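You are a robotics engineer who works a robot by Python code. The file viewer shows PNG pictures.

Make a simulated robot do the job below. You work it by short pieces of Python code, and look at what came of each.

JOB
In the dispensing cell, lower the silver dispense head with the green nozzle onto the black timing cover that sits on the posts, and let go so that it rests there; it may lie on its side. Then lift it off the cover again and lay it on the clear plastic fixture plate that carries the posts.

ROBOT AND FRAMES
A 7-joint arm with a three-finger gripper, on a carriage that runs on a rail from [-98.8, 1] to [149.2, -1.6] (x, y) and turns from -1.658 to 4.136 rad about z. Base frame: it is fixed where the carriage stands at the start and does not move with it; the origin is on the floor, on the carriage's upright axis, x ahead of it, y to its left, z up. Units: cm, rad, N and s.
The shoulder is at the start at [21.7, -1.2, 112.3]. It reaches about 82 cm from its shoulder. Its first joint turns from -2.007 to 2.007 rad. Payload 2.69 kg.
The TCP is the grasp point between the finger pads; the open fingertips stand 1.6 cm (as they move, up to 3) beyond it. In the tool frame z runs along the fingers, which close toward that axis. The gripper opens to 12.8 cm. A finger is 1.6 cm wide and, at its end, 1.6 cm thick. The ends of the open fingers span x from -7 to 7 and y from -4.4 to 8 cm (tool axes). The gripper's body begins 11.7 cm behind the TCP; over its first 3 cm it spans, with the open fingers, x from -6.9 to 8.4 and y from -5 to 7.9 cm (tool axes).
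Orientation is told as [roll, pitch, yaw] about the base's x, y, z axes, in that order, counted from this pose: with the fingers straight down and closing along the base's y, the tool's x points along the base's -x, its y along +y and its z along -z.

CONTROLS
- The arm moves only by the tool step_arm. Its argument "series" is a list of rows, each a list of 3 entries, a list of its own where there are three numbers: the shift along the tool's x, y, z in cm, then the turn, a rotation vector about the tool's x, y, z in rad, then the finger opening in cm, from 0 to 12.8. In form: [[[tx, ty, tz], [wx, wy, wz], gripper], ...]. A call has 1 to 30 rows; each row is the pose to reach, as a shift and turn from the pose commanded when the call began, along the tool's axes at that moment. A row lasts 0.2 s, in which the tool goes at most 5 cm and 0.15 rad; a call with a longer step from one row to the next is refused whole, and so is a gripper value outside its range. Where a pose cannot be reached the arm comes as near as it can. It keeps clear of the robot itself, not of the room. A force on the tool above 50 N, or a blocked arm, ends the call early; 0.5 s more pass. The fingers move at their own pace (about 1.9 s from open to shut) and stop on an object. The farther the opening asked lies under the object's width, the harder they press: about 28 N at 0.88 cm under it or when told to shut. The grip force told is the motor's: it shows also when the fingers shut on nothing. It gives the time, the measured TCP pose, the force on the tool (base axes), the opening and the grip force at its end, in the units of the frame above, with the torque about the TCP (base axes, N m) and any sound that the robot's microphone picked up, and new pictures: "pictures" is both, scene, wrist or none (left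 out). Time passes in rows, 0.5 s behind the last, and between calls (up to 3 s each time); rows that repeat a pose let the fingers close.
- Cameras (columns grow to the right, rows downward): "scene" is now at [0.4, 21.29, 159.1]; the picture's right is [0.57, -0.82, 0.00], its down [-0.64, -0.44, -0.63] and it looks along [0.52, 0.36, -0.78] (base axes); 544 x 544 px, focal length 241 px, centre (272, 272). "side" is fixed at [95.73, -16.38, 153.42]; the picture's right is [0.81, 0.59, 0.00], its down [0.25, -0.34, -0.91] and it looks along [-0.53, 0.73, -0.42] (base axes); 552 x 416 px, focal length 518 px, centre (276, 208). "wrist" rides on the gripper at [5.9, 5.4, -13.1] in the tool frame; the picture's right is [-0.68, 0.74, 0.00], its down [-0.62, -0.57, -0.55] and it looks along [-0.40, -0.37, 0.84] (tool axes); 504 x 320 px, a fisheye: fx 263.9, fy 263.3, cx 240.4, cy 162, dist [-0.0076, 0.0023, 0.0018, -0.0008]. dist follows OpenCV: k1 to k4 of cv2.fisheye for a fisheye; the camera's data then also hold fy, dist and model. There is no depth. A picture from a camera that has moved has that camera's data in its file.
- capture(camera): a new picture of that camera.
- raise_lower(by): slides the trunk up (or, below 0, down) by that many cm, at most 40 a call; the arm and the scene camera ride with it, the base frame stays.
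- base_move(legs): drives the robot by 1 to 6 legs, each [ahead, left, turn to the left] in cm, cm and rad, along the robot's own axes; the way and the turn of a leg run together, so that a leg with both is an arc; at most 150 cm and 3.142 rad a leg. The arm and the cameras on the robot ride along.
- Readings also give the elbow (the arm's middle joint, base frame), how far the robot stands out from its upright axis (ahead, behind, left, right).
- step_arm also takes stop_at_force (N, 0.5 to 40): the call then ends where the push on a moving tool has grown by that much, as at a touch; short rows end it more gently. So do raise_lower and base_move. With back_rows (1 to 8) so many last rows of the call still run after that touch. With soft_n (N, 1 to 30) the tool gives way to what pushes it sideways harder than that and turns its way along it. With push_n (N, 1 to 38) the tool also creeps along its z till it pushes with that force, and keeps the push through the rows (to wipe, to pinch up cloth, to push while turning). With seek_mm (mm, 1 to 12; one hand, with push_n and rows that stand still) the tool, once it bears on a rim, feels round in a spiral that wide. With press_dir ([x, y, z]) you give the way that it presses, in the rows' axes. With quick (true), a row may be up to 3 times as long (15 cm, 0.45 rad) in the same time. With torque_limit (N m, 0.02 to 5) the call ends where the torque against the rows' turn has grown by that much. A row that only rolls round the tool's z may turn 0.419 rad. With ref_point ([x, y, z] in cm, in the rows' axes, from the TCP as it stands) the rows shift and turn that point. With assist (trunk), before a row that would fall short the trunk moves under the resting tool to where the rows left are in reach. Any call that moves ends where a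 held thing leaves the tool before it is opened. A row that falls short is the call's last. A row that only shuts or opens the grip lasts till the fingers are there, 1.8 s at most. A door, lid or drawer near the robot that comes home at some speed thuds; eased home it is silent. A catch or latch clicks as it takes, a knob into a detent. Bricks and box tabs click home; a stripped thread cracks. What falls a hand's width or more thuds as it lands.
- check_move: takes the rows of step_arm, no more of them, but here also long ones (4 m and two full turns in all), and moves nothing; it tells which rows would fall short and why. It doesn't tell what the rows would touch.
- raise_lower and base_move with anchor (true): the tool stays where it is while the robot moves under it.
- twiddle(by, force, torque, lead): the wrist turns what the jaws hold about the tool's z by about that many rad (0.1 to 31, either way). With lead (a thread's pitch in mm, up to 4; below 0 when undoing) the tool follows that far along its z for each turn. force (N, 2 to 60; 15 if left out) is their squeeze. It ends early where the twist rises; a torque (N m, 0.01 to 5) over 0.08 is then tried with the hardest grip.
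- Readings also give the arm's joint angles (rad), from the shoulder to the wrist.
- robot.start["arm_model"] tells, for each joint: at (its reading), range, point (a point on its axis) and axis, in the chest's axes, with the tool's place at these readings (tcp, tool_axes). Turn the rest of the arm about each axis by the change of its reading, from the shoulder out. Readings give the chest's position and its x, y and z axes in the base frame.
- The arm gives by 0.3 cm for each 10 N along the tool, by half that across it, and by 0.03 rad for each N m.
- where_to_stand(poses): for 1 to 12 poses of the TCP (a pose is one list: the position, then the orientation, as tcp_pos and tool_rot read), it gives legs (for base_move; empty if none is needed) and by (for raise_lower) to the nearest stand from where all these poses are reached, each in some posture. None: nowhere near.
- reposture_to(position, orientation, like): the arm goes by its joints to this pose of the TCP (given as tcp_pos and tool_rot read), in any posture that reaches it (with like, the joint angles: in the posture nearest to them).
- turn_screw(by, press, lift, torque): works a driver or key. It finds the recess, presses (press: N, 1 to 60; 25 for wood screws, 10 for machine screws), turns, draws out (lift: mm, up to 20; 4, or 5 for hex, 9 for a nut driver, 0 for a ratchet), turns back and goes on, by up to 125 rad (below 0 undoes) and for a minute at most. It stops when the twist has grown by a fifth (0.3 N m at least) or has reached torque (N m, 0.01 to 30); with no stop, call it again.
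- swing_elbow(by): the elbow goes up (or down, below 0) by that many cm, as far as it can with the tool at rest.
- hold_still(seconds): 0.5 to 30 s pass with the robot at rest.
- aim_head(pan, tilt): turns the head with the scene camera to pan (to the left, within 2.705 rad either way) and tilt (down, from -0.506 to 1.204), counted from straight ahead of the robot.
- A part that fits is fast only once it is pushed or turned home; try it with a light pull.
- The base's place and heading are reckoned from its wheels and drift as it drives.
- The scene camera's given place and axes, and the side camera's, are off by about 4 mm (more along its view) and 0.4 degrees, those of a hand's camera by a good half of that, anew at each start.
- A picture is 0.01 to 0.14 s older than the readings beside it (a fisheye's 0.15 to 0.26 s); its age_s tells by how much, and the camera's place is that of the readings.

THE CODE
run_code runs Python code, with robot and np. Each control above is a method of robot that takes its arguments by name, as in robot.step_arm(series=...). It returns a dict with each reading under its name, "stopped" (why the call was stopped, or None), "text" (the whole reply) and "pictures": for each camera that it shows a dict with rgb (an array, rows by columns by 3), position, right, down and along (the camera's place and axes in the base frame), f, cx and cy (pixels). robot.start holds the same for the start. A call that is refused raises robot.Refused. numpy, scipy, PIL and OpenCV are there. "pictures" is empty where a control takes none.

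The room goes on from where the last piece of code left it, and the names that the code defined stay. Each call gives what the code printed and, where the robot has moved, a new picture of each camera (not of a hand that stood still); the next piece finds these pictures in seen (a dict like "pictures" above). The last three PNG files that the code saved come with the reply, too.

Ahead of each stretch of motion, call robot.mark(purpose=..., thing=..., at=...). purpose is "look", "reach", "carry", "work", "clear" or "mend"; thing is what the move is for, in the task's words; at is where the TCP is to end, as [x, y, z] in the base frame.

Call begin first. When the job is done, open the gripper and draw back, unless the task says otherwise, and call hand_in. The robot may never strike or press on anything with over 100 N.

Request:
begin()

```text
The code runs in /workdir/runs/start0.
t: 0.0
tcp_pos: [41.29, 13.32, 127.91]
tool_rot: [0.001, 0.0, -0.002]
force: [-1.2, 0.3, 0.0]
torque: [0.01, 0.04, 0.01]
opening: 12.8
finger_force: 0.0
joint angles: [0.077, -0.709, 0.044, 1.089, -1.134, 2.686, -0.503]
elbow: [25.27, 1.65, 142.85]
trunk travel left (down, up): [-76.0, 23.0]
robot x, y, heading: [-0.1, 0.01, -0.001]
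stands out: [170.3, 119.9, 26.3, 21.9]
chest position: [0.04, 0.01, 114.24]
chest axes: [[1.0, 0.0, 0.0], [0.0, 1.0, 0.0], [0.0, 0.0, 1.0]]
head pan, tilt: [0.604, 0.89]
at 0 s; pictures: scene, wrist, side
```

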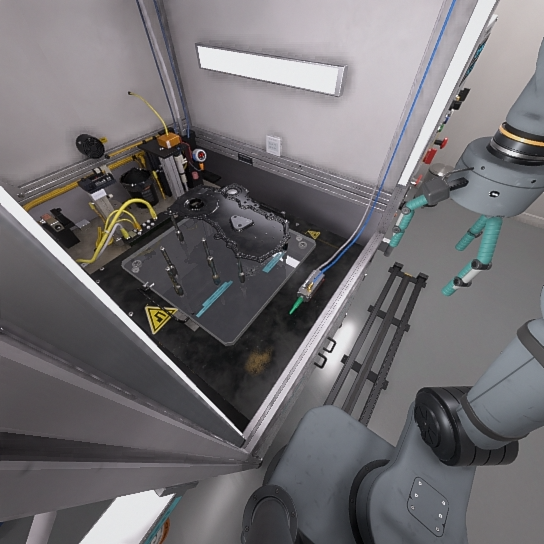

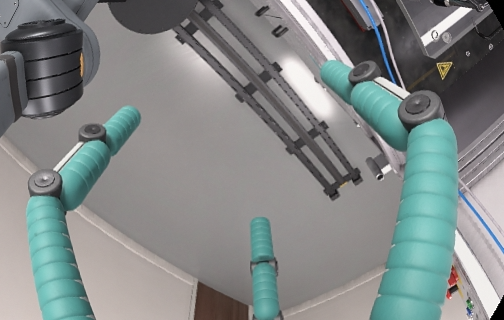

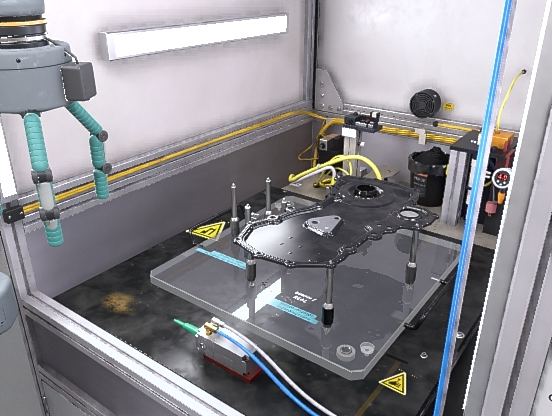

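```python
from PIL import Image
import cv2, json
S=robot.start
print({k:(v if k not in('pictures',) else None) for k,v in S.items()})
P=S['pictures']
for k,p in P.items():
    print(k,{a:b for a,b in p.items() if a!='rgb'})
def crop(p,box,s,name):
    im=Image.fromarray(np.asarray(p['rgb']).astype(np.uint8)).crop(box)
    im=im.resize((im.width*s,im.height*s),Image.BICUBIC); im.save(name)
crop(P['scene'],(270,200,400,330),8,'a.png')
crop(P['side'],(150,290,350,416),6,'b.png')
crop(P['scene'],(100,160,340,360),5,'c.png')
```

```text
{'stopped': None, 'text': 't: 0.0\ntcp_pos: [41.29, 13.32, 127.91]\ntool_rot: [0.001, 0.0, -0.002]\nforce: [-1.2, 0.3, 0.0]\ntorque: [0.01, 0.04, 0.01]\nopening: 12.8\nfinger_force: 0.0\njoint angles: [0.077, -0.709, 0.044, 1.089, -1.134, 2.686, -0.503]\nelbow: [25.27, 1.65, 142.85]\ntrunk travel left (down, up): [-76.0, 23.0]\nrobot x, y, heading: [-0.1, 0.01, -0.001]\nstands out: [170.3, 119.9, 26.3, 21.9]\nchest position: [0.04, 0.01, 114.24]\nchest axes: [[1.0, 0.0, 0.0], [0.0, 1.0, 0.0], [0.0, 0.0, 1.0]]\nhead pan, tilt: [0.604, 0.89]', 't': 0.0, 'tcp_pos': [41.29, 13.32, 127.91], 'tool_rot': [0.001, 0.0, -0.002], 'force': [-1.2, 0.3, 0.0], 'torque': [0.01, 0.04, 0.01], 'opening': 12.8, 'finger_force': 0.0, 'joint angles': [0.077, -0.709, 0.044, 1.089, -1.134, 2.686, -0.503], 'elbow': [25.27, 1.65, 142.85], 'trunk travel left (down, up)': [-76.0, 23.0], 'robot x, y, heading': [-0.1, 0.01, -0.001], 'stands out': [170.3, 119.9, 26.3, 21.9], 'chest position': [0.04, 0.01, 114.24], 'chest axes': [[1.0, 0.0, 0.0], [0.0, 1.0, 0.0], [0.0, 0.0, 1.0]], 'head pan, tilt': [0.604, 0.89], 'pictures': None, 'arm_model': {'at': [0.07627, -0.70825, 0.04381, 1.08926, -1.13534, 2.68589, -0.50318], 'range': [[-1.95477, 1.95477], [-2.35619, 2.35619], [-0.31416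, 2.70526], [0.03491, 2.56563], [-2.86234, 2.86234], [-2.86234, 2.86234], [-3.00197, 3.00197]], 'point': [[6.0, 0.0, -10.0], [21.65, -1.2, -2.0], [21.65, -1.2, 0.0], [25.5, 1.62, 28.54], [29.75, 4.73, 34.88], [41.33, 13.21, 41.6], [41.33, 13.22, 34.6]], 'axis': [[0.0, 0.0, -1.0], [0.0, 0.0, -1.0], [-0.5908, 0.8068, 0.0], [-0.5908, 0.8068, 0.0], [0.7307, 0.535, 0.424], [0.4182, 0.759, -0.499], [0.0, 0.0016, -1.0]], 'slides': [False, False, False, False, False, False, False], 'tcp': [41.33, 13.25, 13.6], 'tool_axes': [[-1.0, 0.001, 0.0], [0.001, 1.0, 0.0016], [0.0, 0.0016, -1.0]]}}
scene {'position': array([  0.4 ,  21.29, 159.1 ]), 'right': array([ 0.5682, -0.8229,  0.    ]), 'down': array([-0.6396, -0.4416, -0.6292]), 'along': array([ 0.5178,  0.3575, -0.7773]), 'f': 241.0, 'cx': 272.0, 'cy': 272.0, 'age_s': 0.128}
wrist {'position': array([ 35.44,  18.67, 140.77]), 'right': array([0.6759, 0.737 , 0.0011]), 'down': array([ 0.6159, -0.5656,  0.5486]), 'along': array([ 0.4048, -0.3701, -0.8361]), 'f': 263.9, 'cx': 240.4, 'cy': 162.0, 'fy': 263.3, 'dist': array([-0.0076,  0.0023,  0.0018, -0.0008]), 'model': 'fisheye', 'age_s': 0.188}
side {'position': array([ 95.73, -16.38, 153.42]), 'right': array([0.8079, 0.5894, 0.    ]), 'down': array([ 0.249 , -0.3413, -0.9064]), 'along': array([-0.5342,  0.7322, -0.4225]), 'f': 517.8, 'cx': 276.0, 'cy': 208.0, 'age_s': 0.132}
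at 0 s; pictures: a.png, b.png, c.png
```

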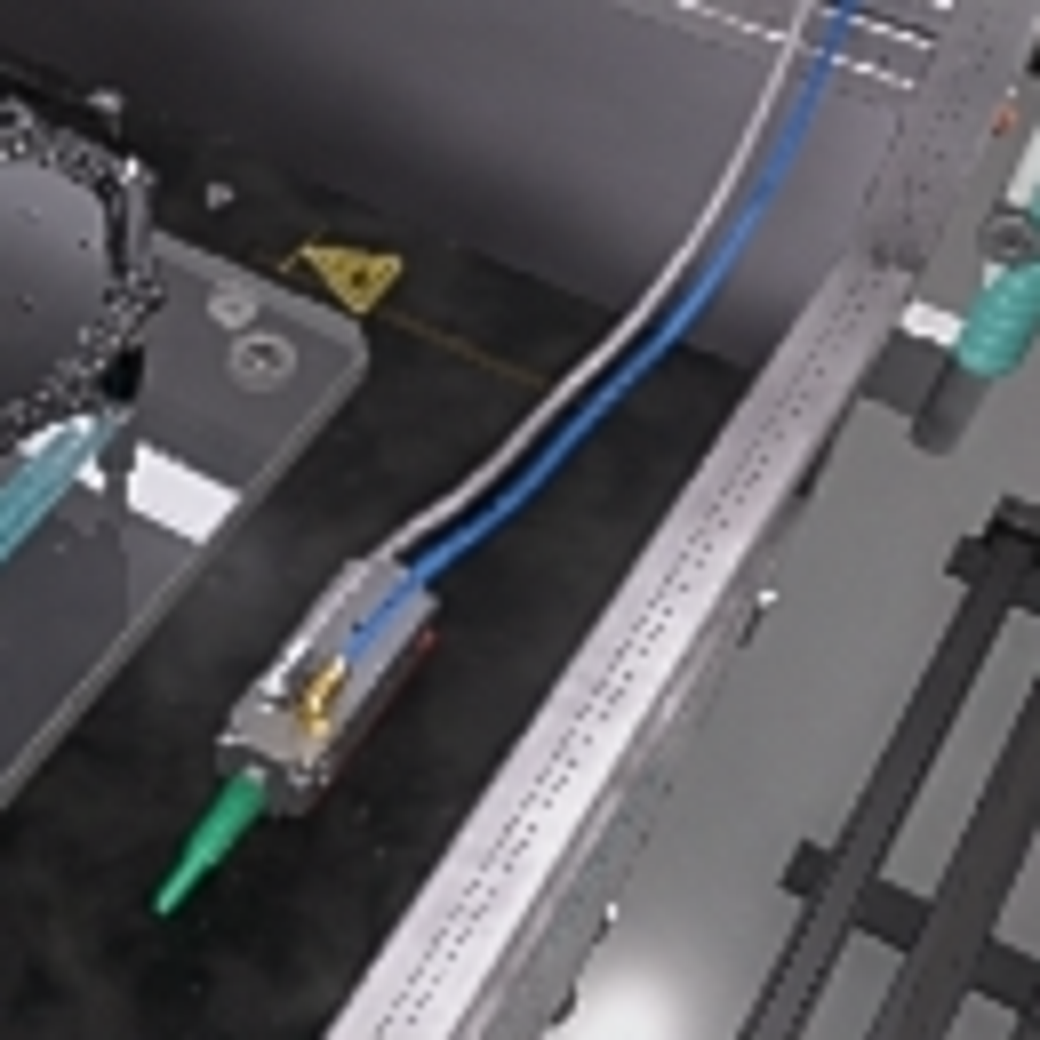

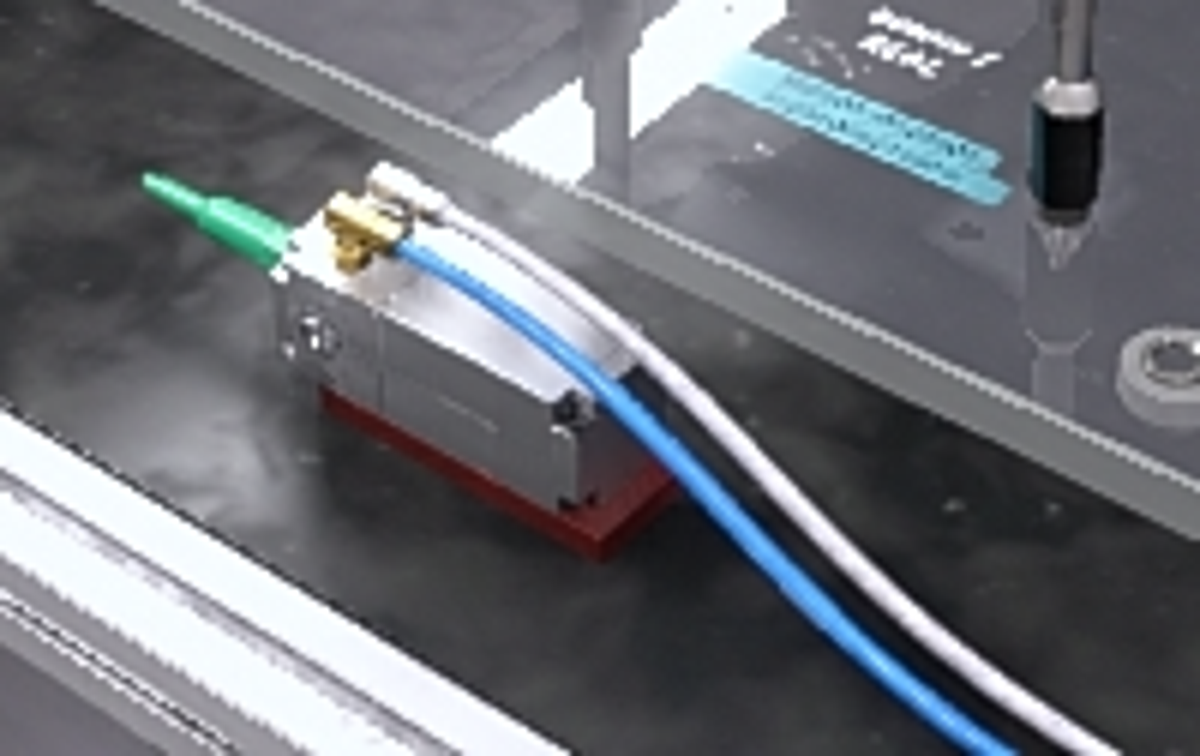

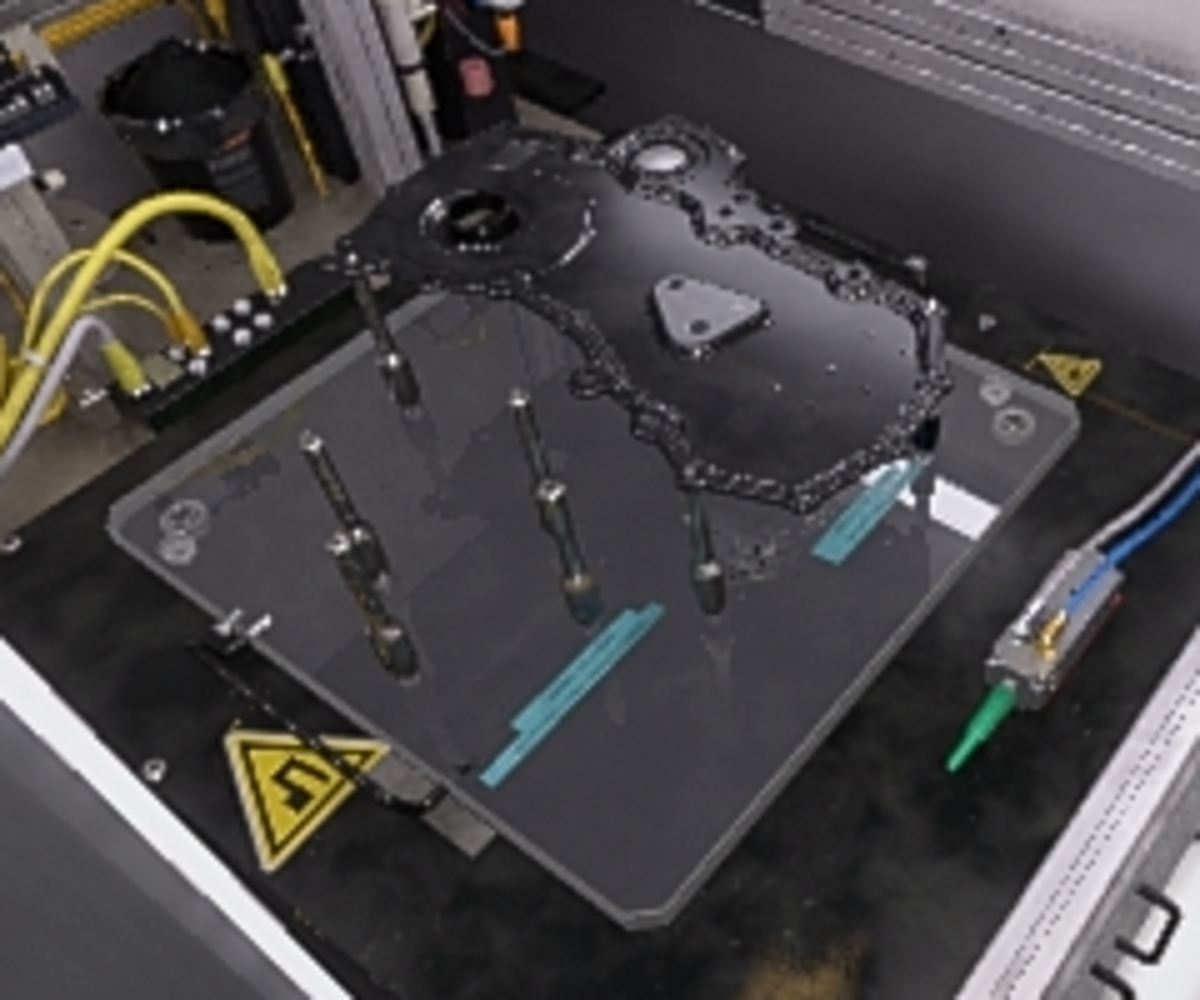

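```python
def ray(p,u,v):
    if p.get('model')=='fisheye':
        K=np.array([[p['f'],0,p['cx']],[0,p['fy'],p['cy']],[0,0,1.]])
        x,y=cv2.fisheye.undistortPoints(np.array([[[u,v]]],float),K,np.array(p['dist'],float))[0,0]
    else:
        x=(u-p['cx'])/p['f'];y=(v-p['cy'])/p['f']
    d=x*np.array(p['right'])+y*np.array(p['down'])+np.array(p['along'])
    return np.array(p['position'],float),d/np.linalg.norm(d)
def tri(*obs):
    A=np.zeros((3,3));b=np.zeros(3);R=[]
    for p,u,v in obs:
        o,d=ray(p,u,v);M=np.eye(3)-np.outer(d,d);A+=M;b+=M@o;R.append((o,M))
    X=np.linalg.solve(A,b)
    return X.round(2),[round(float(np.linalg.norm(M@(X-o))),2) for o,M in R]
def onz(p,u,v,z):
    o,d=ray(p,u,v);return (o+d*(z-o[2])/d[2]).round(2)
def proj(p,X):
    X=np.atleast_2d(np.array(X,float))-np.array(p['position'])
    c=np.stack([X@np.array(p['right']),X@np.array(p['down']),X@np.array(p['along'])],1)
    if p.get('model')=='fisheye':
        r=np.hypot(c[:,0],c[:,1]);th=np.arctan2(r,c[:,2]);k=p['dist']
        td=th*(1+k[0]*th**2+k[1]*th**4+k[2]*th**6+k[3]*th**8)
        return np.stack([p['cx']+p['f']*td*c[:,0]/r,p['cy']+p['fy']*td*c[:,1]/r],1)
    return np.stack([p['cx']+p['f']*c[:,0]/c[:,2],p['cy']+p['f']*c[:,1]/c[:,2]],1)
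def avg(cam,n=6):
    L=[robot.capture(camera=cam)['pictures'][cam] for i in range(n)]
    p=dict(L[-1]);p['rgb']=np.mean([l['rgb'] for l in L],0);return p
sc=avg('scene');sd=avg('side')
sc0,sd0=sc,sd
print('nozzle tip',tri((sc,270+162/8,200+910/8),(sd,150+147/6,290+180/6)))
print('nozzle base',tri((sc,270+248/8,200+790/8),(sd,150+283/6,290+248/6)))
print('brass end',tri((sc,270+340/8,200+665/8),(sd,150+400/6,290+243/6)))
crop(sd,(140,160,470,400),4,'a.png')
crop(sd,(220,165,450,290),6,'b.png')
crop(sc,(160,175,300,275),9,'c.png')
```

```text
nozzle tip (array([33.56, 37.05, 93.24]), [0.52, 0.52])
nozzle base (array([39.79, 36.86, 93.72]), [0.63, 0.63])
brass end (array([45.19, 36.19, 96.77]), [0.51, 0.51])
at 0 s; pictures: a.png, b.png, c.png
```

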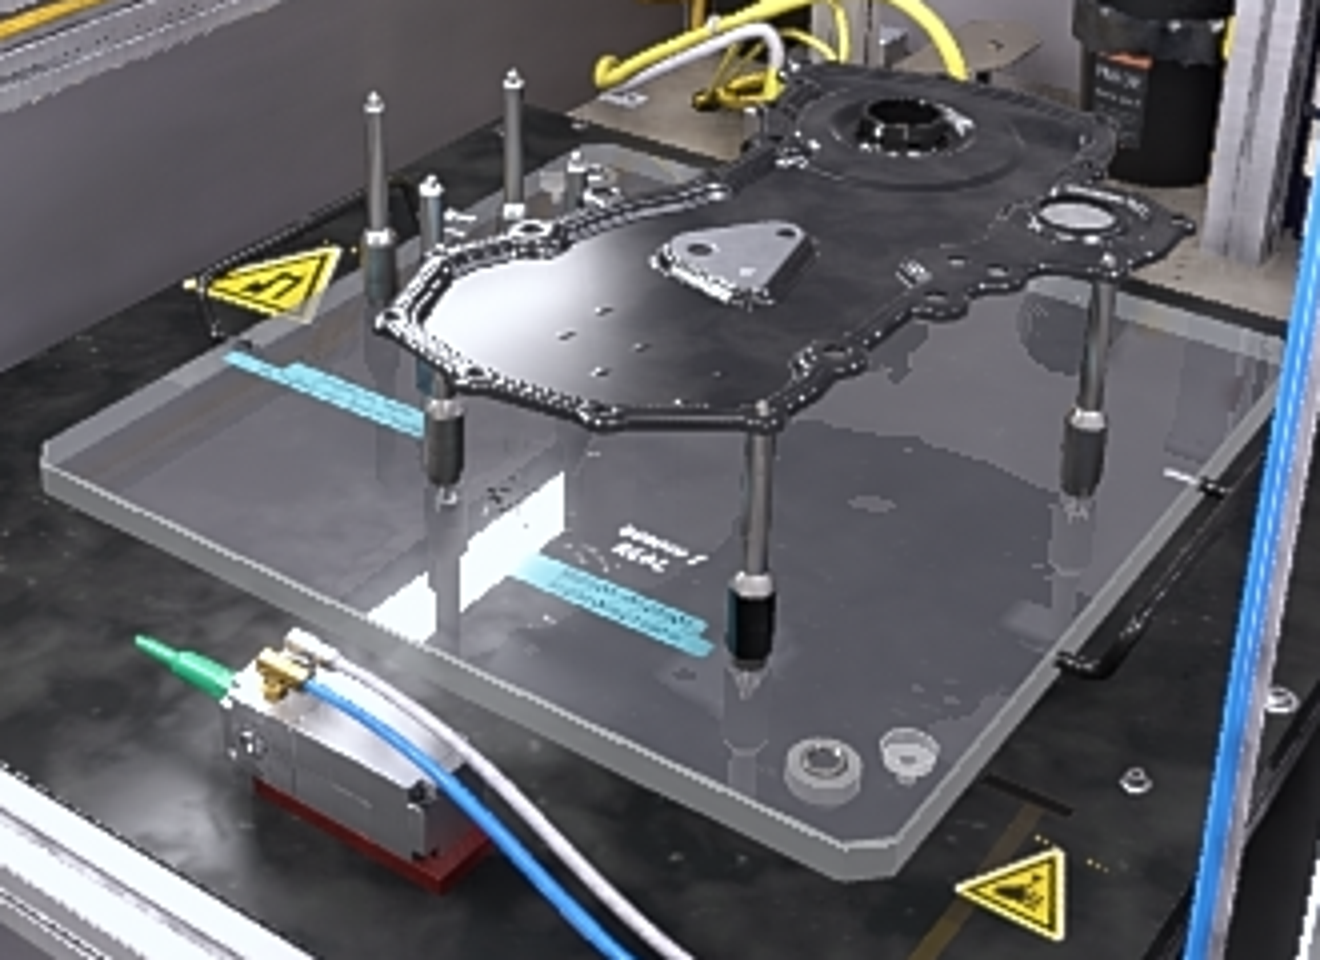

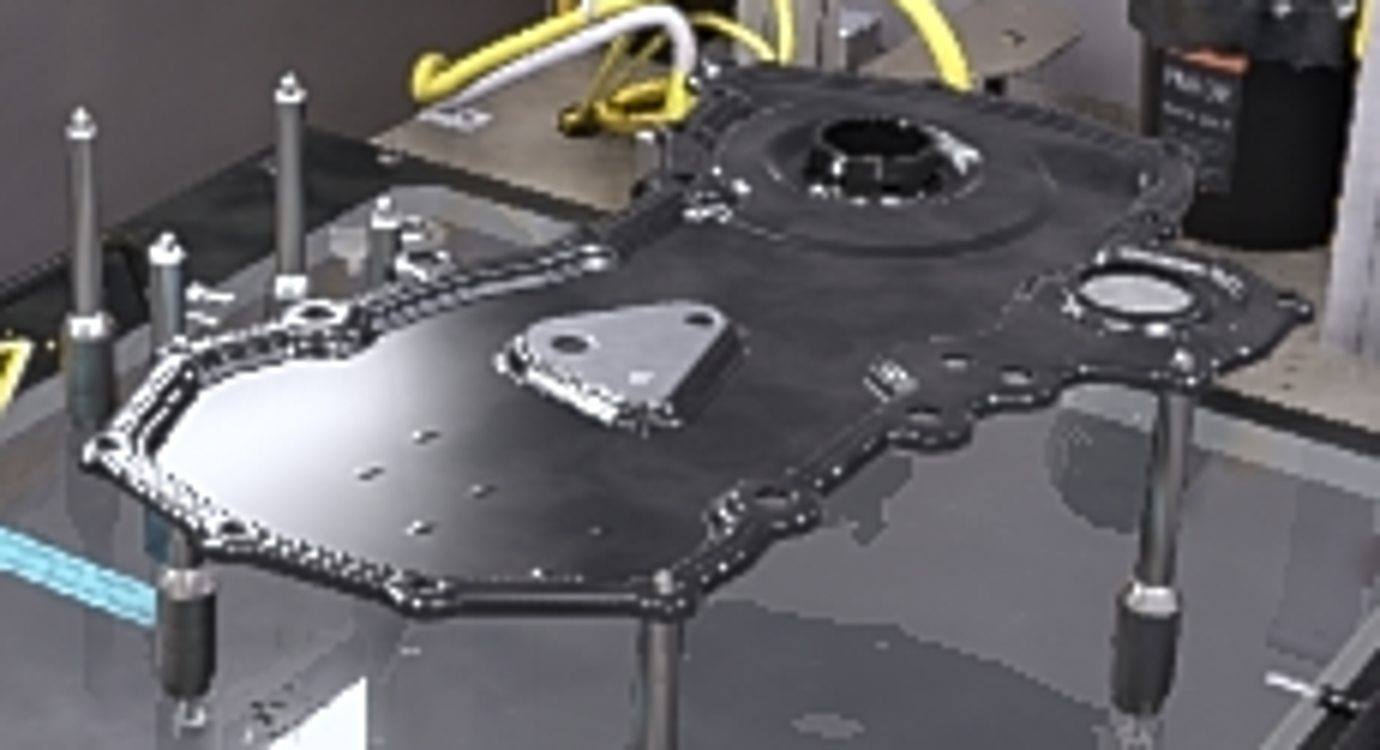

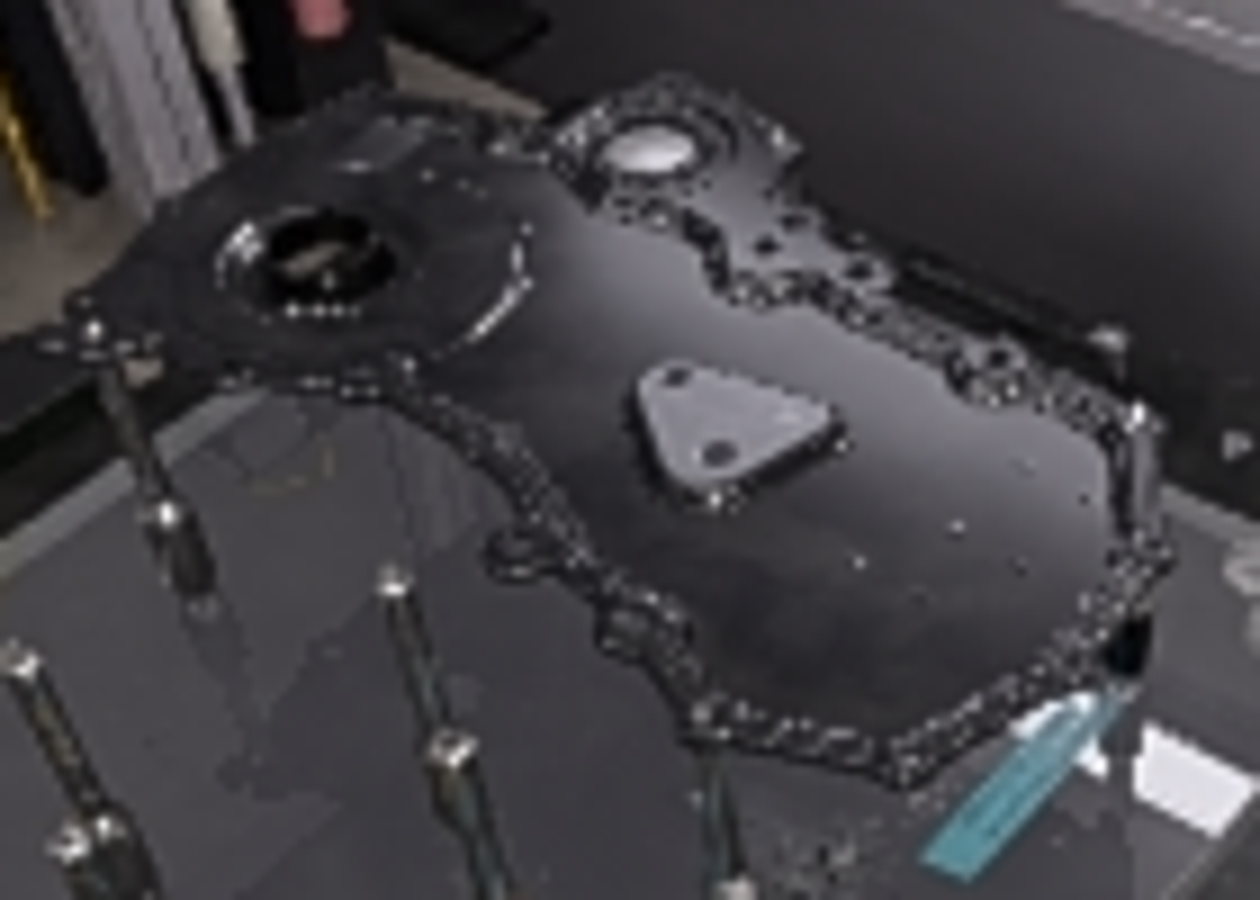

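```python
def C(u,v): return (sc,160+u/9,175+v/9)
def B(u,v): return (sd,220+u/6,165+v/6)
def A(u,v): return (sd,140+u/4,160+v/4)
def C5(u,v): return (sc,100+u/5,160+v/5)
pairs={'boss hole big':(C(717,453),B(571,344)),'boss hole small':(C(677,376),B(699,318)),
'plug':(C(650,150),B(1135,292)),'pin FR':(C(1138,410),B(664,577)),'pin BR':(C(778,135),B(1183,357)),
'corner FL':(C(903,768),B(105,445)),'corner FR':(C(1150,555),B(425,590)),
'speck1':(C(860,562),B(425,435)),
'post a':(C5(518,395),B(385,202)),'post b':(C5(310,437),B(290,78)),'post c':(C5(340,540),B(80,115)),'post d':(C5(550,490),B(166,240)),
'plate ring':(C5(1015,420),A(823,758)),'tape end':(C5(485,782),A(228,357)),'plate FL':(C5(665,912),A(45,465)),'plate FR':(C5(1078,425),A(835,848)),
'warn':(C5(1075,373),A(1025,890)),'warn2':(C5(295,790),A(280,285)),'screw':(C5(987,321),A(1135,778))}
for k,v in pairs.items(): print(k,tri(*v))
def ortho(p,z,xr,yr,s,name=None,grid=5):
    xs=np.arange(xr[0],xr[1],1/s);ys=np.arange(yr[1],yr[0],-1/s)
    X,Y=np.meshgrid(xs,ys);uv=proj(p,np.stack([X.ravel(),Y.ravel(),np.full(X.size,z)],1))
    off=0.5
    im=cv2.remap(np.asarray(p['rgb']).astype(np.uint8),(uv[:,0]-off).reshape(X.shape).astype(np.float32),(uv[:,1]-off).reshape(X.shape).astype(np.float32),cv2.INTER_CUBIC)
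    ov=im.copy()
    for x in range(int(np.ceil(xr[0]/grid)*grid),int(xr[1]),grid):
        cv2.line(ov,(int((x-xr[0])*s),0),(int((x-xr[0])*s),im.shape[0]),(255,255,0),1);cv2.putText(im,str(x),(int((x-xr[0])*s)+2,12),0,0.45,(255,255,0),1);cv2.putText(ov,str(x),(int((x-xr[0])*s)+2,12),0,0.45,(255,255,0),1)
    for y in range(int(np.ceil(yr[0]/grid)*grid),int(yr[1]),grid):
        cv2.line(ov,(0,int((yr[1]-y)*s)),(im.shape[1],int((yr[1]-y)*s)),(255,255,0),1);cv2.putText(im,str(y),(2,int((yr[1]-y)*s)-2),0,0.45,(255,255,0),1);cv2.putText(ov,str(y),(2,int((yr[1]-y)*s)-2),0,0.45,(255,255,0),1)
    im=cv2.addWeighted(im,0.7,ov,0.3,0)
    if name: Image.fromarray(im).save(name)
    return im
```

```text
boss hole big (array([ 46.01,  65.82, 105.85]), [0.35, 0.35])
boss hole small (array([ 48.62,  69.97, 105.92]), [0.3, 0.3])
plug (array([ 59.97,  81.11, 105.78]), [0.24, 0.24])
pin FR (array([ 56.74,  54.03, 106.08]), [0.41, 0.41])
pin BR (array([ 63.53,  76.83, 106.09]), [0.34, 0.34])
corner FL (array([ 37.54,  51.  , 105.6 ]), [0.27, 0.27])
corner FR (array([ 50.93,  49.84, 105.48]), [0.27, 0.27])
speck1 (array([ 44.99,  58.44, 105.12]), [0.28, 0.28])
post a (array([ 34.34,  71.05, 106.1 ]), [0.16, 0.16])
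post b (array([ 24.23,  78.59, 106.34]), [0.19, 0.19])
post c (array([ 19.78,  70.58, 106.3 ]), [0.21, 0.21])
post d (array([ 29.63,  63.79, 105.93]), [0.16, 0.16])
plate ring (array([63.15, 49.64, 92.31]), [0.38, 0.38])
tape end (array([16.8 , 60.41, 92.35]), [0.6, 0.6])
plate FL (array([16.84, 46.  , 92.06]), [0.52, 0.52])
plate FR (array([66.04, 45.54, 91.75]), [0.36, 0.36])
warn (array([72.96, 49.36, 90.25]), [0.22, 0.22])
warn2 (array([10.22, 71.56, 90.24]), [0.26, 0.26])
screw (array([74.13, 58.62, 90.49]), [0.34, 0.34])
at 0 s; pictures: none, as the robot has not moved
```

```python
a=ortho(sc,105,(30,72),(44,100),16);b=ortho(sd,105,(30,72),(44,100),16);Image.fromarray(np.hstack([a,b])).save('a.png')
a=ortho(sc,92,(0,85),(20,100),9);b=ortho(sd,92,(0,85),(20,100),9);Image.fromarray(np.hstack([a,b])).save('b.png')
a=ortho(sc,95.5,(28,68),(26,46),30,grid=2);b=ortho(sd,95.5,(28,68),(26,46),30,grid=2);Image.fromarray(np.vstack([a,b])).save('c.png')
```

```text
at 0 s; pictures: a.png, b.png, c.png
```

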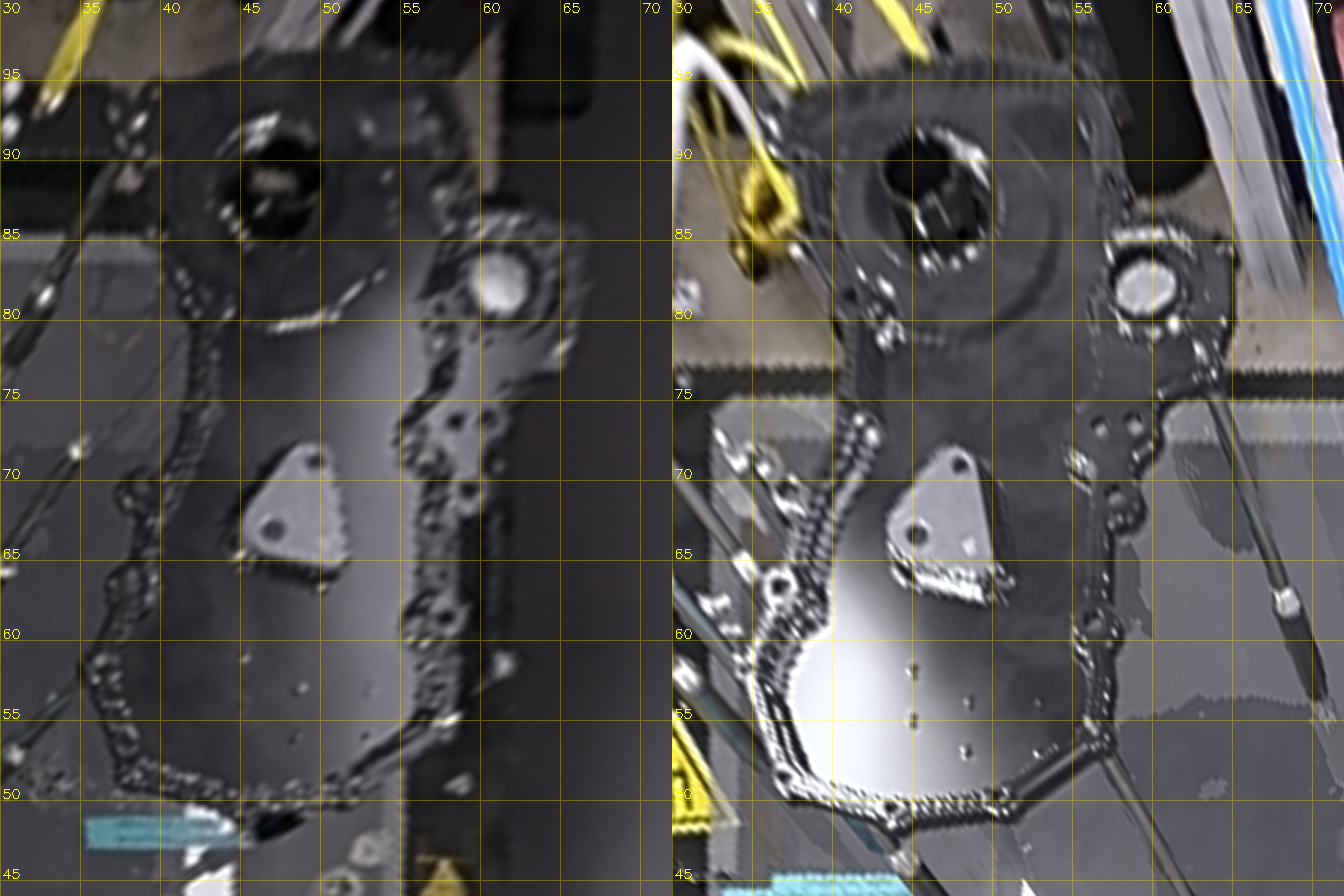

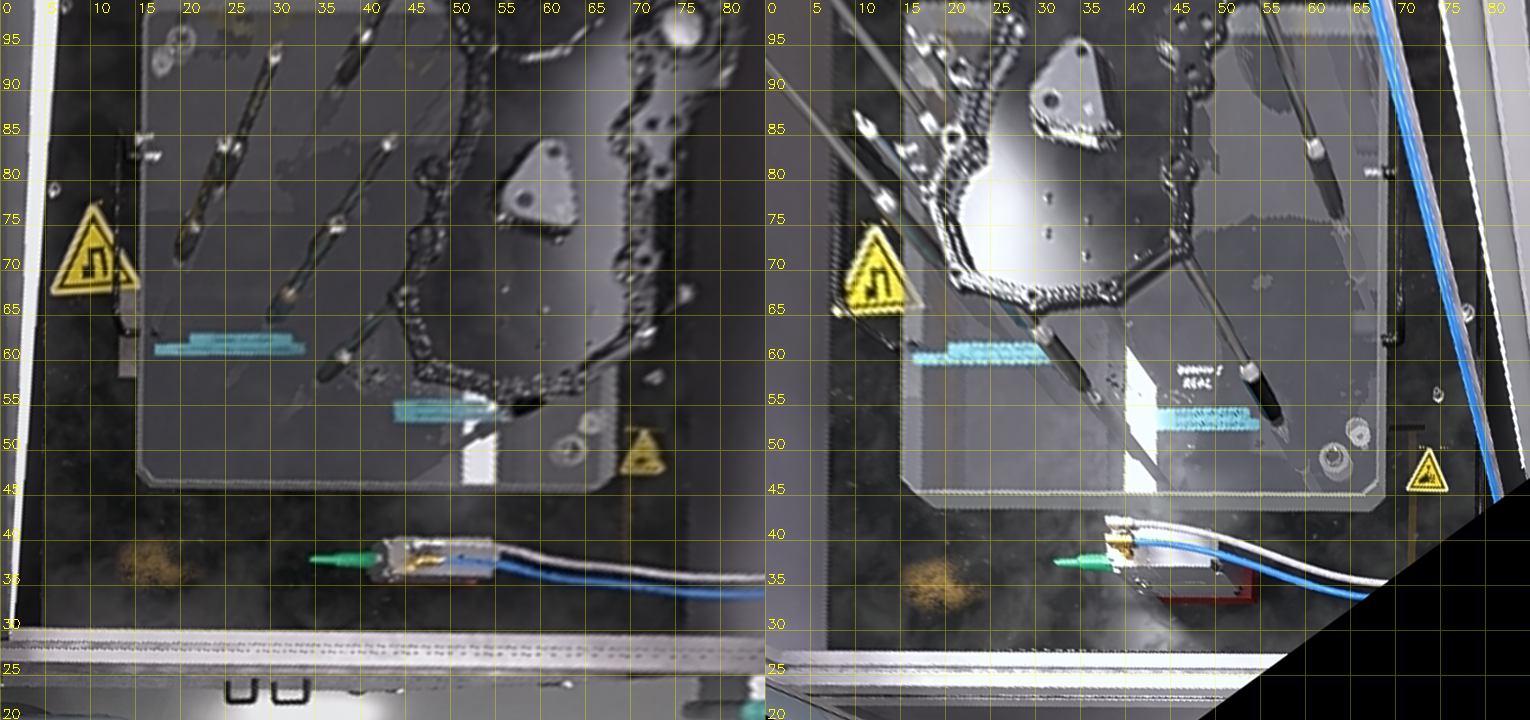

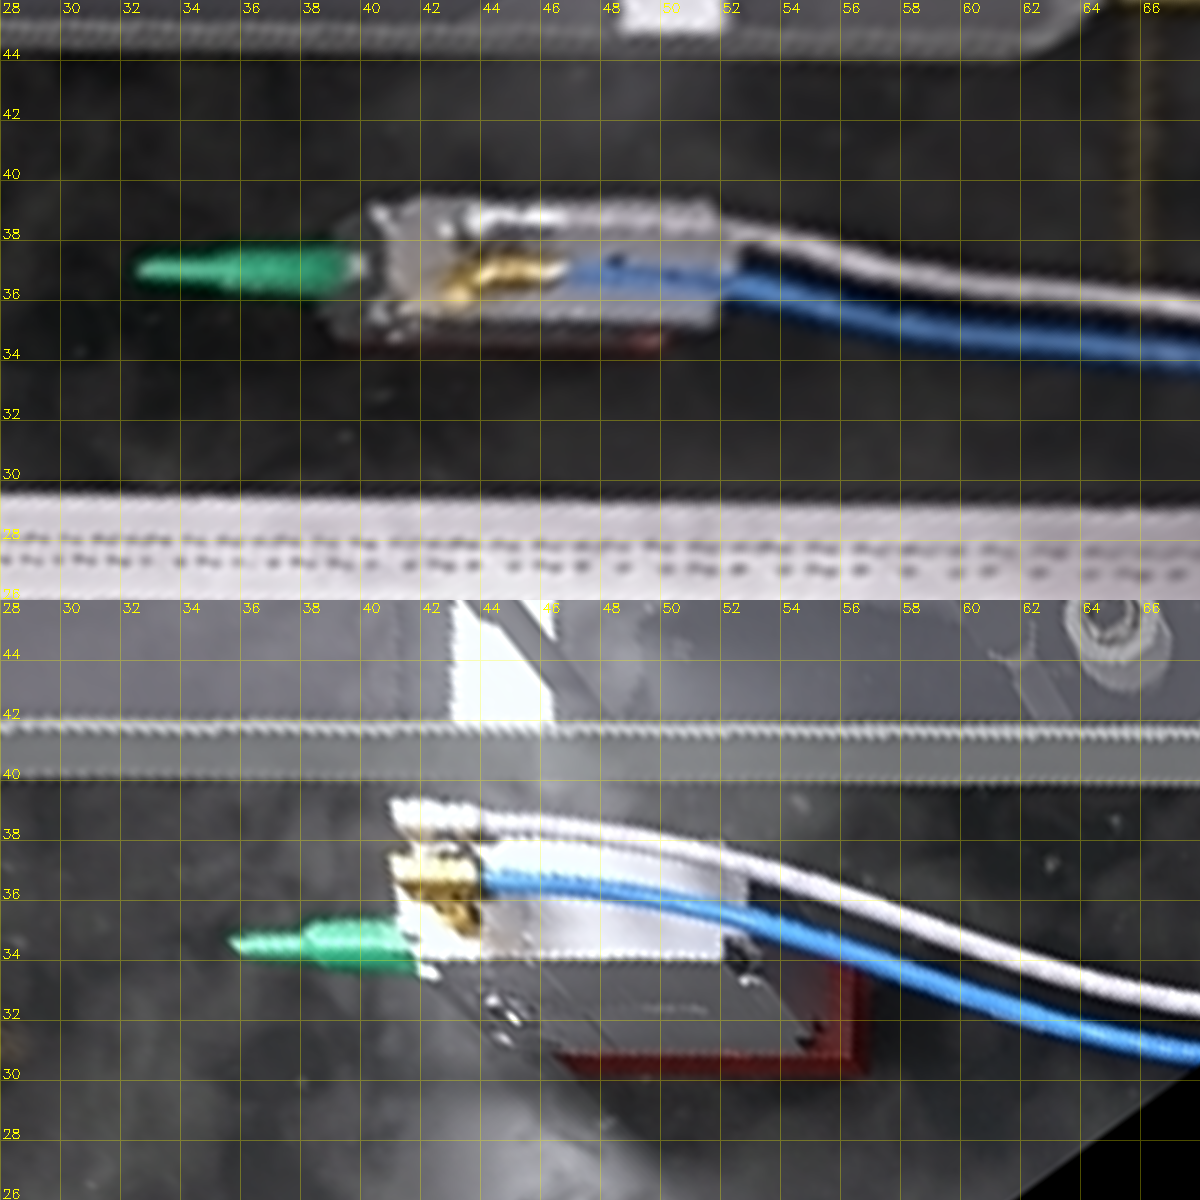

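```python
poses=[[47,35.8,94,0,0,0],[47,35.8,114,0,0,0],[47,55.5,109,0,0,0],[47,55.5,118,0,0,0],[27,51,96,0,0,-0.4],[27,51,114,0,0,-0.4]]
r=robot.where_to_stand(poses=poses);print(r['text'])
crop(sd,(0,0,140,270),4,'a.png')
crop(sc,(340,0,544,330),4,'b.png')
w0=avg('wrist');crop(w0,(0,0,504,320),3,'c.png')
def ony(p,u,v,y):
    o,d=ray(p,u,v);return (o+d*(y-o[1])/d[1]).round(1)
print('right pillar top',ony(sc,470,0,27),'bottom',ony(sc,380,234,27))
print('left pillar bottom',ony(sc,245,445,27),ony(sd,25,295,27))
print('sill corner',tri((sc,244,436),(sd,28,290)))
for u,v in [(454,0),(425,85),(400,145),(375,200),(355,240),(335,262)]: print(ony(sc,u,v,35))
for u,v in [(509,0),(497,100),(477,200),(455,300),(440,400)]: print(ony(sd,u,v,35))
```

```text
legs: [[16.02, -0.17, 0.0], [0.0, 0.0, 1.047]]
by: 20.0
right pillar top [ 54.6  27.  157. ] bottom [85.8 27.  92.8]
left pillar bottom [  0.2  27.  106.2] [-2.8 27.  89.3]
sill corner (array([ 0.73, 28.13, 92.27]), [1.71, 1.71])
[ 98.   35.  155.2]
[106.5  35.  136.8]
[103.9  35.  119.2]
[ 95.1  35.  100.4]
[82.9 35.  87.4]
[59.5 35.  95. ]
[ 83.5  35.  150.8]
[ 84.   35.  142.1]
[ 83.8  35.  131.7]
[ 83.4  35.  119.2]
[ 83.7  35.  104.2]
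at 0 s; pictures: scene, wrist, side, a.png, b.png, c.png
```

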